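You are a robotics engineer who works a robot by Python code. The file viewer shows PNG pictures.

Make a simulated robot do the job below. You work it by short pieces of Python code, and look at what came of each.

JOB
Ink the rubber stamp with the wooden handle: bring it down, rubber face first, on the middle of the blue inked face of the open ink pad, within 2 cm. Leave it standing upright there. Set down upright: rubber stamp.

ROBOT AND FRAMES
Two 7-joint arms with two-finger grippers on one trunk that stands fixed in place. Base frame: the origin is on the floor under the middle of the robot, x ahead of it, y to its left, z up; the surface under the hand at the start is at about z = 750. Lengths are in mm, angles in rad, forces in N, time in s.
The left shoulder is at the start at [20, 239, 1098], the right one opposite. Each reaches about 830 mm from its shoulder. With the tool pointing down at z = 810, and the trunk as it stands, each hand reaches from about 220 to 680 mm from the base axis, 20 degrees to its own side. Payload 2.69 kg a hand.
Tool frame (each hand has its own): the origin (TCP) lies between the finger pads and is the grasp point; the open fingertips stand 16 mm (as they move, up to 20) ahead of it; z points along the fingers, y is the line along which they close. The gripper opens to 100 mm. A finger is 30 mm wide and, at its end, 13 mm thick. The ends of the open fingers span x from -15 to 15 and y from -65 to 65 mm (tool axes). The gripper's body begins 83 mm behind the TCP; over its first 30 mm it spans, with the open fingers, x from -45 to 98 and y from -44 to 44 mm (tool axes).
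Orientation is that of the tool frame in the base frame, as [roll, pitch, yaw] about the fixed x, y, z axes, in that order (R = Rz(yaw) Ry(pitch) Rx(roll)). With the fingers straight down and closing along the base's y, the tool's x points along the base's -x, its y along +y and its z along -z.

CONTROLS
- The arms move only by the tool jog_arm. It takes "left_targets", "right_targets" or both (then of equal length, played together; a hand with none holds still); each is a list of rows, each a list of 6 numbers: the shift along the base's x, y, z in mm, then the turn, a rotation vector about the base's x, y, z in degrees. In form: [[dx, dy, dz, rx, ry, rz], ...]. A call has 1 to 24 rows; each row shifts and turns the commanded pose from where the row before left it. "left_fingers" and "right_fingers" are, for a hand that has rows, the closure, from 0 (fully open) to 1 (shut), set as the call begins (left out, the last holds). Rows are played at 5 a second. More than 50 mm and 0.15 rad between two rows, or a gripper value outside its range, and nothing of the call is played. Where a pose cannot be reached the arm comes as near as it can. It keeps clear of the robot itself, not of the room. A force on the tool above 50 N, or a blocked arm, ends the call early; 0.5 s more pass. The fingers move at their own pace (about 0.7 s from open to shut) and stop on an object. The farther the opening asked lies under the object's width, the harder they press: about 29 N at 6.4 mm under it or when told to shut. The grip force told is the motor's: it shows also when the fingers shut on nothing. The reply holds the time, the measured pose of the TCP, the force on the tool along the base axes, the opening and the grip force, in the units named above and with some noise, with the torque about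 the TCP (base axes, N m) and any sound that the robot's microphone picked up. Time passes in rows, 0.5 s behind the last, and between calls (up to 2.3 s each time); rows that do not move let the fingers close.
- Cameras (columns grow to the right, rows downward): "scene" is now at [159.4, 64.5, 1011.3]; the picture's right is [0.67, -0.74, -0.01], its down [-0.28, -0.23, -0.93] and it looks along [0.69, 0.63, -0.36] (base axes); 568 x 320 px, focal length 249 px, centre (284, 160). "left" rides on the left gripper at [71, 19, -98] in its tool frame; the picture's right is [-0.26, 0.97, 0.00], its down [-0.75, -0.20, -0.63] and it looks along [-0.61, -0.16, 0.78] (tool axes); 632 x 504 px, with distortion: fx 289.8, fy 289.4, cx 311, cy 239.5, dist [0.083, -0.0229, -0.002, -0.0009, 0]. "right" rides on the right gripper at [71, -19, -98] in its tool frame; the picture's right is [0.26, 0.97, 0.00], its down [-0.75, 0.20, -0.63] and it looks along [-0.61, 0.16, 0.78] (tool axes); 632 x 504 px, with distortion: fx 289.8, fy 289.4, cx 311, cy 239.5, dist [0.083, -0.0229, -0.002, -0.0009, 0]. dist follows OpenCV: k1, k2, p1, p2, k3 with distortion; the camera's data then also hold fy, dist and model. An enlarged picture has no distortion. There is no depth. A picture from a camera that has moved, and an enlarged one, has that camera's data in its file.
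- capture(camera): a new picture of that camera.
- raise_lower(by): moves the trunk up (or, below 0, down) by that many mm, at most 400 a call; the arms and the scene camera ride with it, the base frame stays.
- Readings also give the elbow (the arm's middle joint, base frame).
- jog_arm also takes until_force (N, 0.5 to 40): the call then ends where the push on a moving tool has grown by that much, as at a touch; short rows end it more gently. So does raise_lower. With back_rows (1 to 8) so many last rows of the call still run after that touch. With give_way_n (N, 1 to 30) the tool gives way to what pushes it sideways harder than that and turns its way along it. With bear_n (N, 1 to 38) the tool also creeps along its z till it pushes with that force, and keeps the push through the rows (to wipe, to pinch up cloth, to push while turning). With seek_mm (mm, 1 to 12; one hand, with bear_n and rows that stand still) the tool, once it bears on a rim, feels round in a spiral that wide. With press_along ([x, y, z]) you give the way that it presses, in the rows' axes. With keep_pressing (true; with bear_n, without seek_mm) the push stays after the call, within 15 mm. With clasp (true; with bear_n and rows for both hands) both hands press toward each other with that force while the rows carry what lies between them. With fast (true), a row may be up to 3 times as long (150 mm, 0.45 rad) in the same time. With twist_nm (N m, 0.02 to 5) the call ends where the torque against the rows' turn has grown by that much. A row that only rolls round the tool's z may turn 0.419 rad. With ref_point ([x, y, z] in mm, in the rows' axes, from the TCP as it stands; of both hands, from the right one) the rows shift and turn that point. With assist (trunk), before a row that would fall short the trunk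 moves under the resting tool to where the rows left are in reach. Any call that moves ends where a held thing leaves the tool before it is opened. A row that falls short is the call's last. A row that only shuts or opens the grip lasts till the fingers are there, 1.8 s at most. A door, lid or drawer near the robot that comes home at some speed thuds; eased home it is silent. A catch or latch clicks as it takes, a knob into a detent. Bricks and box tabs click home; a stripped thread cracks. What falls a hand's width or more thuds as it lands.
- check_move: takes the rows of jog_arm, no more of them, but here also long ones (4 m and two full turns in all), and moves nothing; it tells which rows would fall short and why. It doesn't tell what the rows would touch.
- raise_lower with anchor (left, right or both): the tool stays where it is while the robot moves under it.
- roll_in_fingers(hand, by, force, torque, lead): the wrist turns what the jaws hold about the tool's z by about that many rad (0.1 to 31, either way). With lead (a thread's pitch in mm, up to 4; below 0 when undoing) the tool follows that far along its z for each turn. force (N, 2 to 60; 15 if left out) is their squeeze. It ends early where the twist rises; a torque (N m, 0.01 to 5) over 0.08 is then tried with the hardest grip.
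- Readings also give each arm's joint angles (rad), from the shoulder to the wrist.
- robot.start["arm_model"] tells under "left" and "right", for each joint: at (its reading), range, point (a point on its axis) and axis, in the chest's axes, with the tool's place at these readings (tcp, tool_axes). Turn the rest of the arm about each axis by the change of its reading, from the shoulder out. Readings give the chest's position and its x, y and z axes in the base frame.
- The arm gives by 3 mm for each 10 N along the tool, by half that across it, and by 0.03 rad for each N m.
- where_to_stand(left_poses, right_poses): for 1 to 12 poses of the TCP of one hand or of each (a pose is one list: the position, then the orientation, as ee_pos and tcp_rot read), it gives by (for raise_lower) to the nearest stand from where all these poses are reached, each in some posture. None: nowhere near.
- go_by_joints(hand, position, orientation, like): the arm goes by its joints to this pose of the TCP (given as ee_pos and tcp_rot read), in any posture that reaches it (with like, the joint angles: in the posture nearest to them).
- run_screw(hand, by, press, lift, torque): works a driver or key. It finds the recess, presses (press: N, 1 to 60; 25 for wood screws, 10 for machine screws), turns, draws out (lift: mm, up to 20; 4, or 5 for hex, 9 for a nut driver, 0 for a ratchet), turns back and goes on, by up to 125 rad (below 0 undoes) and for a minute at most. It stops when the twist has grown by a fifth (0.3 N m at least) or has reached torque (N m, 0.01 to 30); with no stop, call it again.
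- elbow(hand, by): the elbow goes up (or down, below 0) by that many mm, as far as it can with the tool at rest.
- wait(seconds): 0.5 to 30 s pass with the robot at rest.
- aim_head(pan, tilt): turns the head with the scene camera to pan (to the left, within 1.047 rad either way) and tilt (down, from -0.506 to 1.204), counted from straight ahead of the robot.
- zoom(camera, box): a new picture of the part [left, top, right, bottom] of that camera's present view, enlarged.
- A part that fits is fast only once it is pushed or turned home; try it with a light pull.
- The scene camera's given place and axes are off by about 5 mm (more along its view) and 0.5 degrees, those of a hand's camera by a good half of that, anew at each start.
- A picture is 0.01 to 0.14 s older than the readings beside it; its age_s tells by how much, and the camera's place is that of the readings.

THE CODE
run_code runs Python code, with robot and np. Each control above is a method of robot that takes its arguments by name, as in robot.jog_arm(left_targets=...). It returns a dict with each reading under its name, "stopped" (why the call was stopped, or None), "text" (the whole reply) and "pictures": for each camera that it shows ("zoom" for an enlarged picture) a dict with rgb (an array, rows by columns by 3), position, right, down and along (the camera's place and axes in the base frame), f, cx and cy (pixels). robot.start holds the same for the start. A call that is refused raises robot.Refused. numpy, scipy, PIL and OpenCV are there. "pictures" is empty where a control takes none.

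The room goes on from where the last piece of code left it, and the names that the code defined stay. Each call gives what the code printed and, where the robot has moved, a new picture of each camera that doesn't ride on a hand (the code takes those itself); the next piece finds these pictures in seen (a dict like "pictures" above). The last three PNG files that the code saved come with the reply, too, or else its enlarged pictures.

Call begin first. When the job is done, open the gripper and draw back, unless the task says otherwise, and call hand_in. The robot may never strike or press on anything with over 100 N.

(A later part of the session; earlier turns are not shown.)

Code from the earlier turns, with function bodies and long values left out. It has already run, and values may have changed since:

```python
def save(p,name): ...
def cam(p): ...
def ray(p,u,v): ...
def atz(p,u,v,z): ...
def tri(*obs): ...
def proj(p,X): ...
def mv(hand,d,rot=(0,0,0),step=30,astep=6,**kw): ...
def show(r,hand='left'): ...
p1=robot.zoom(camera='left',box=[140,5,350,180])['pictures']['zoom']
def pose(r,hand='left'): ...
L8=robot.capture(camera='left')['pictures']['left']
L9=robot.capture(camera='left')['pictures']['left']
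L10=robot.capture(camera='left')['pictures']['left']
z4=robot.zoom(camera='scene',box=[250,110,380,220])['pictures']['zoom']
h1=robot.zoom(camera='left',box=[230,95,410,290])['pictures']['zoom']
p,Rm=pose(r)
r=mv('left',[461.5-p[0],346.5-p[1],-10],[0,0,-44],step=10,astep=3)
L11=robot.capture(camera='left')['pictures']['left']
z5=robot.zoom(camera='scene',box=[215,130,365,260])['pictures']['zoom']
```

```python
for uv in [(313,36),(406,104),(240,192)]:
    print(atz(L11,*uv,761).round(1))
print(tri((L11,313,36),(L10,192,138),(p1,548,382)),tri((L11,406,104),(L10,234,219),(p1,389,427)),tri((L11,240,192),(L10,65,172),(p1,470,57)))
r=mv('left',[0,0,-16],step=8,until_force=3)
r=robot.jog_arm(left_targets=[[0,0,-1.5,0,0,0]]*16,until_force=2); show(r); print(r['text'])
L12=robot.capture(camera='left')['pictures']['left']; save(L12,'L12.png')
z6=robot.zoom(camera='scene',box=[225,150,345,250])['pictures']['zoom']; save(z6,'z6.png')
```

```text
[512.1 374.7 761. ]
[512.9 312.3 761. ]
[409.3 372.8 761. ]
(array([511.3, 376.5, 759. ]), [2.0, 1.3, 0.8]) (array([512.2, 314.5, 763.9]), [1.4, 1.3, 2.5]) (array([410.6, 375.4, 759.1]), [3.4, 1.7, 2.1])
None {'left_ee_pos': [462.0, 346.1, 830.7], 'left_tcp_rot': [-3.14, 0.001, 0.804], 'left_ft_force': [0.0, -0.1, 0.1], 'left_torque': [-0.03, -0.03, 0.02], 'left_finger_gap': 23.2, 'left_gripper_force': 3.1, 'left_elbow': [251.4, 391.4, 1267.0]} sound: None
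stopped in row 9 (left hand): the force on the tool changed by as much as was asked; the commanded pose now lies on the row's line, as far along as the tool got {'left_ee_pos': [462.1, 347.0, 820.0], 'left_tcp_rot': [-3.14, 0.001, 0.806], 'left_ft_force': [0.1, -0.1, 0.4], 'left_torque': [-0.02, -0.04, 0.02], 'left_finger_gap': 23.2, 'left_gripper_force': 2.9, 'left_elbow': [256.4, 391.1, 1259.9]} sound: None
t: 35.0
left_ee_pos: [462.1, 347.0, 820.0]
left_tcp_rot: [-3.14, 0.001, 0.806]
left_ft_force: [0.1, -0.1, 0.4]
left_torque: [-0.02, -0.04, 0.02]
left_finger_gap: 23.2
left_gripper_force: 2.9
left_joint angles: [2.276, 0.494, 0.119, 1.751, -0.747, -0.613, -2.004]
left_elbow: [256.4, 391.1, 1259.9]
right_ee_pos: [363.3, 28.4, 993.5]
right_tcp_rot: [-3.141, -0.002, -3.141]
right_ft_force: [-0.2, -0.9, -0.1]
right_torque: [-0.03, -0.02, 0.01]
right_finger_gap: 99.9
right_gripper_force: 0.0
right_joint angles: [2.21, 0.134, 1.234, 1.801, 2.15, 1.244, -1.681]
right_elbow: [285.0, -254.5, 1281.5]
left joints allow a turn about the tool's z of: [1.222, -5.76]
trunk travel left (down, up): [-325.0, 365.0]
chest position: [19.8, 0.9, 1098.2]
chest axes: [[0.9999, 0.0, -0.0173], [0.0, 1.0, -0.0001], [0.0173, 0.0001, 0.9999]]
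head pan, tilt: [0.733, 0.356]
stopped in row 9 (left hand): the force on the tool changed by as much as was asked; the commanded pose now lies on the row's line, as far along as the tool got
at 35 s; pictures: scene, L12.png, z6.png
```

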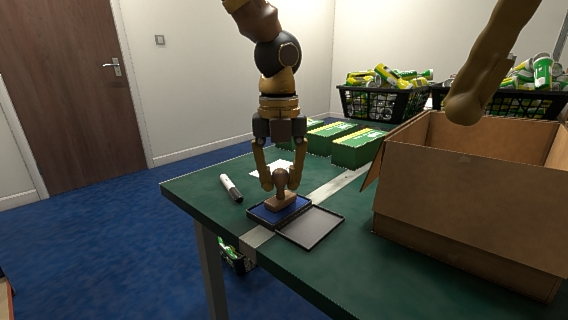

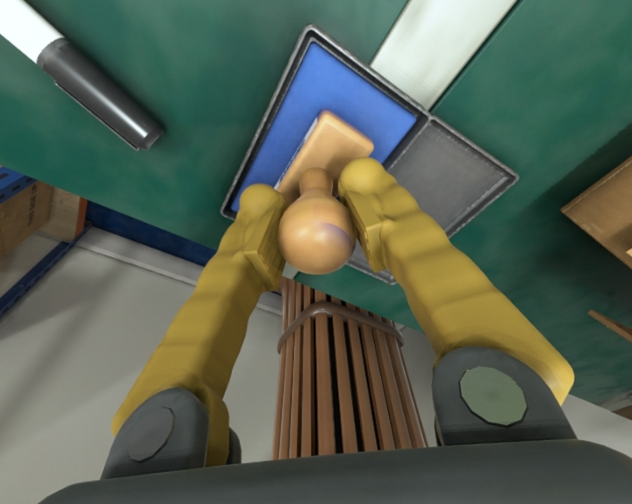

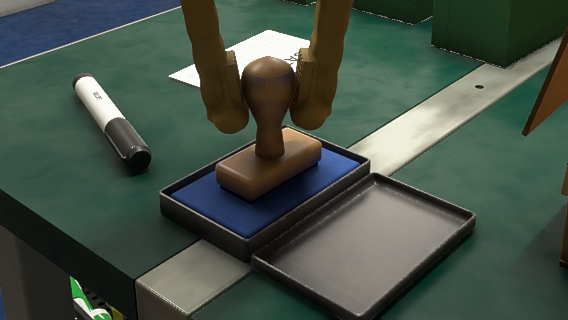

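```python
r=robot.jog_arm(left_targets=[[0]*6]*3,left_fingers=0.82); show(r)
r=robot.jog_arm(left_targets=[[0,0,-0.5,0,0,0]]*8,until_force=5); show(r)
r=robot.wait(seconds=1.0); show(r)
L13=robot.capture(camera='left')['pictures']['left']; save(L13,'L13.png')
z7=robot.zoom(camera='scene',box=[225,150,345,250])['pictures']['zoom']; save(z7,'z7.png')
```

```text
None {'left_ee_pos': [462.3, 346.4, 818.4], 'left_tcp_rot': [-3.141, 0.006, 0.807], 'left_ft_force': [0.4, -0.2, 0.0], 'left_mean force': [-0.15, 0.05, 0.02], 'left_torque': [0.01, -0.03, 0.03], 'left_finger_gap': 21.9, 'left_gripper_force': 18.0, 'left_elbow': [253.6, 391.7, 1259.2]} sound: None
stopped in row 6 (left hand): the force on the tool changed by as much as was asked; the commanded pose now lies on the row's line, as far along as the tool got {'left_ee_pos': [463.2, 346.2, 820.6], 'left_tcp_rot': [-3.141, 0.004, 0.807], 'left_ft_force': [0.3, -0.8, 0.8], 'left_torque': [0.02, 0.0, 0.01], 'left_finger_gap': 21.9, 'left_gripper_force': 16.9, 'left_elbow': [254.4, 390.7, 1263.7]} sound: None
None {'left_ee_pos': [461.4, 345.7, 819.8], 'left_tcp_rot': [-3.141, 0.006, 0.807], 'left_ft_force': [0.8, 0.0, 0.0], 'left_mean force': [0.38, 0.01, 0.13], 'left_torque': [-0.02, -0.01, -0.02], 'left_finger_gap': 21.9, 'left_gripper_force': 17.9, 'left_elbow': [254.0, 392.9, 1260.5]} sound: None
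at 39 s; pictures: scene, L13.png, z7.png
```

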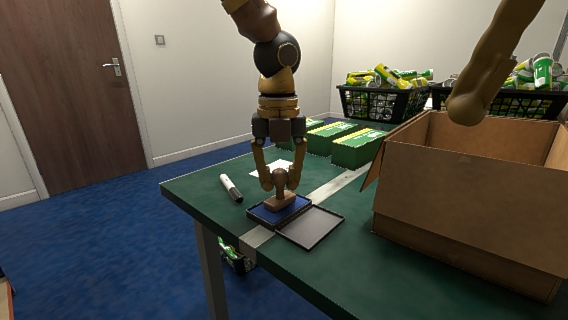

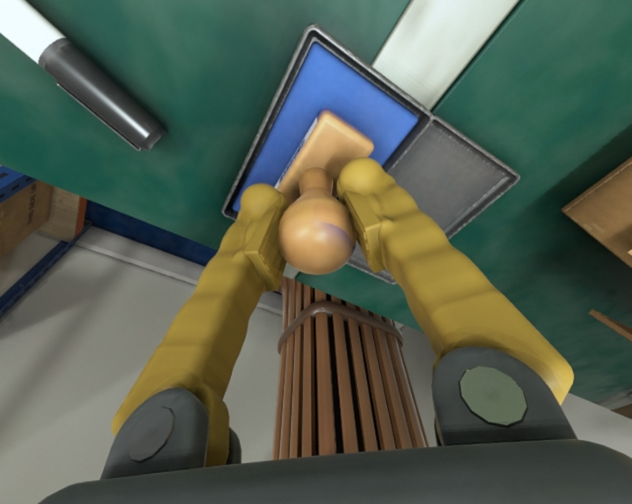

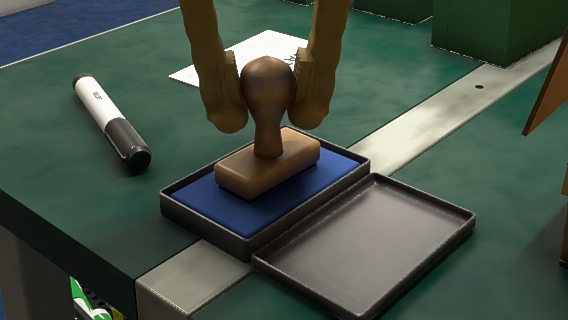

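```python
r=robot.jog_arm(left_targets=[[0]*6]*7,bear_n=5); show(r); print(r['text'].splitlines()[-1])
r=robot.wait(seconds=0.5); show(r)
z8=robot.zoom(camera='scene',box=[225,150,345,250])['pictures']['zoom']; save(z8,'z8.png')
```

```text
None {'left_ee_pos': [461.8, 345.6, 819.7], 'left_tcp_rot': [-3.141, 0.004, 0.807], 'left_ft_force': [-0.2, 0.6, 4.1], 'left_mean force': [-1.42, -0.04, 4.44], 'left_torque': [0.0, 0.0, -0.02], 'left_finger_gap': 21.9, 'left_gripper_force': 18.0, 'left_elbow': [254.0, 392.9, 1260.5]} sound: None
head pan, tilt: [0.733, 0.356]
None {'left_ee_pos': [461.9, 345.6, 819.7], 'left_tcp_rot': [-3.141, 0.004, 0.807], 'left_ft_force': [-1.1, 1.0, 4.7], 'left_mean force': [-1.3, 0.84, 4.68], 'left_torque': [0.0, 0.03, -0.02], 'left_finger_gap': 21.9, 'left_gripper_force': 17.4, 'left_elbow': [254.0, 392.9, 1260.5]} sound: None
at 41 s; pictures: scene, z8.png
```

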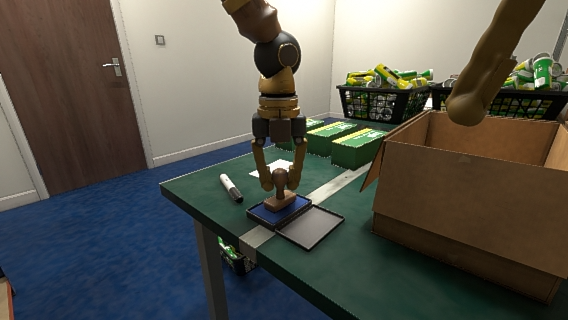

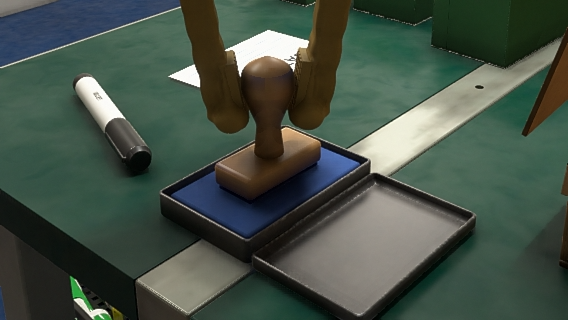

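```python
r=robot.jog_arm(left_targets=[[0,0,0.5,0,0,0]]*2+[[0]*6]*2); show(r)
r=robot.jog_arm(left_targets=[[0]*6]*3,left_fingers=0.65); show(r)
r=robot.jog_arm(left_targets=[[0]*6]*3,left_fingers=0.3); show(r)
r=mv('left',[0,0,110],step=12)
L14=robot.capture(camera='left')['pictures']['left']; save(L14,'L14.png')
u,v=proj(L14,[461,346,780])
f1=robot.zoom(camera='left',box=[int(u-100),int(v-80),int(u+100),int(v+80)])['pictures']['zoom']; save(f1,'f1.png')
z9=robot.zoom(camera='scene',box=[225,150,345,250])['pictures']['zoom']; save(z9,'z9.png')
```

```text
None {'left_ee_pos': [462.1, 347.2, 818.7], 'left_tcp_rot': [-3.141, 0.006, 0.807], 'left_ft_force': [0.1, -0.1, 2.8], 'left_mean force': [-0.38, -0.24, 2.18], 'left_torque': [-0.01, -0.02, -0.04], 'left_finger_gap': 21.9, 'left_gripper_force': 17.5, 'left_elbow': [254.0, 392.9, 1260.5]} sound: None
None {'left_ee_pos': [462.6, 347.0, 818.4], 'left_tcp_rot': [-3.141, 0.008, 0.806], 'left_ft_force': [-0.3, 0.2, 0.4], 'left_mean force': [-0.45, -0.23, 0.89], 'left_torque': [-0.02, 0.01, 0.05], 'left_finger_gap': 34.9, 'left_gripper_force': 0.0, 'left_elbow': [256.3, 390.7, 1257.4]} sound: None
None {'left_ee_pos': [462.9, 347.0, 818.4], 'left_tcp_rot': [-3.141, 0.0, 0.808], 'left_ft_force': [0.8, 0.6, 0.0], 'left_mean force': [-0.04, 0.05, -0.2], 'left_torque': [-0.01, 0.01, 0.0], 'left_finger_gap': 70.0, 'left_gripper_force': 0.2, 'left_elbow': [256.5, 388.8, 1260.8]} sound: None
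None {'left_ee_pos': [463.2, 345.3, 928.8], 'left_tcp_rot': [3.14, 0.0, 0.808], 'left_ft_force': [0.0, 0.9, 0.0], 'left_torque': [-0.01, 0.0, 0.0], 'left_finger_gap': 70.0, 'left_gripper_force': 0.2, 'left_elbow': [202.5, 397.2, 1313.0]} sound: None
at 46 s; pictures: scene, L14.png, f1.png, z9.png
```

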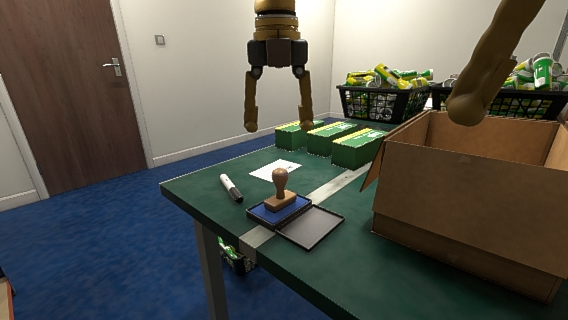

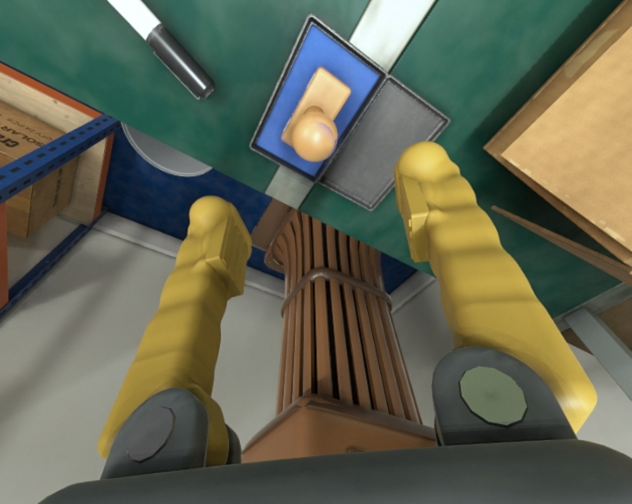

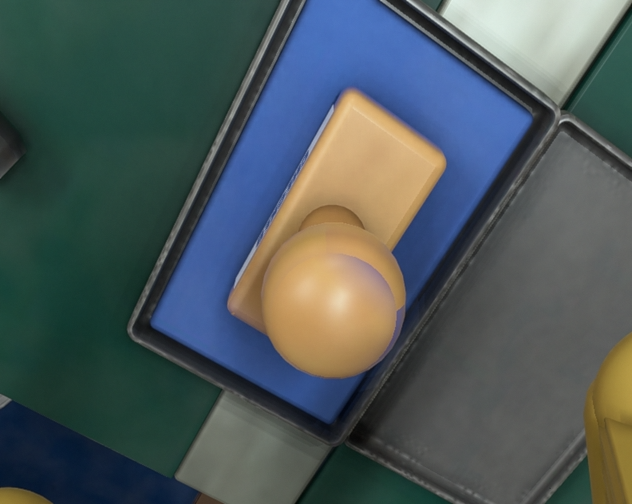

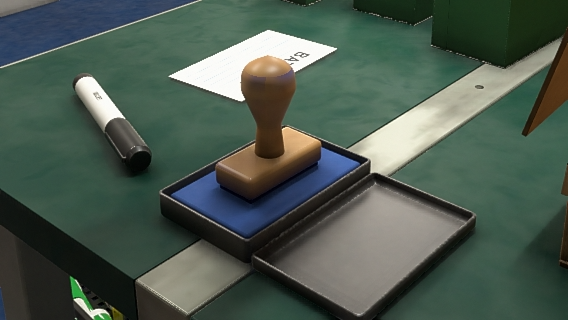

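```python
padc=(atz(f1,151,324,762)+atz(f1,534,117,762))/2
stc=(atz(f1,228,304,778)+atz(f1,446,164,778))/2
print(padc,stc,np.linalg.norm((padc-stc)[:2]))
print('knob',tri((f1,333,300),(z9,269,84)))
r=mv('left',[-60,80,40],[0,0,44],step=15,left_fingers=0.0)
r=robot.wait(seconds=3)
z10=robot.zoom(camera='scene',box=[200,110,420,260])['pictures']['zoom']; save(z10,'z10.png')
L15=robot.capture(camera='left')['pictures']['left']; save(L15,'L15.png')
```

```text
[462.27921457 342.81474021 762.        ] [464.32367231 343.52928748 778.        ] 2.165729730297111
knob (array([461.3, 345.1, 820. ]), [2.7, 2.7])
None {'left_ee_pos': [402.2, 427.4, 967.9], 'left_tcp_rot': [3.14, 0.003, 1.573], 'left_ft_force': [-0.1, -0.5, 0.0], 'left_torque': [0.0, 0.02, -0.03], 'left_finger_gap': 99.9, 'left_gripper_force': 0.1, 'left_elbow': [137.3, 402.5, 1347.4]} sound: None
at 51 s; pictures: scene, z10.png, L15.png
```

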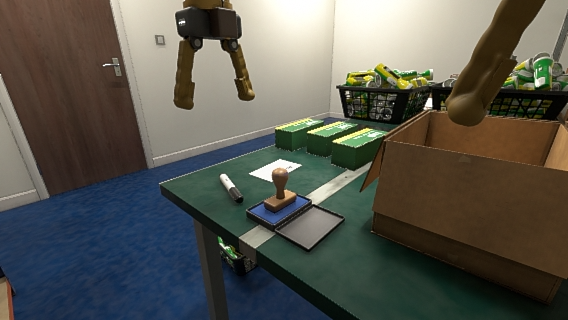

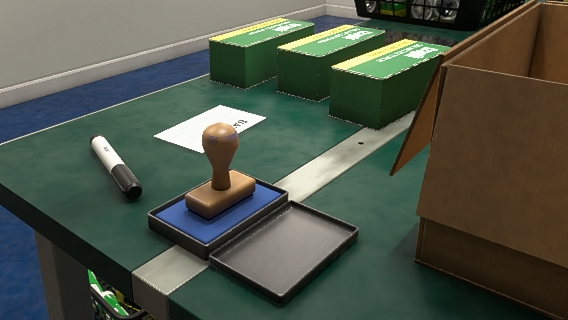

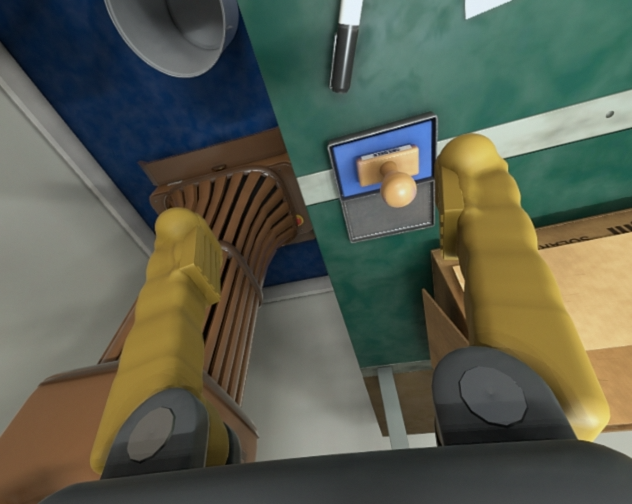

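Request:
hand_in()

```text
Handed in.
```

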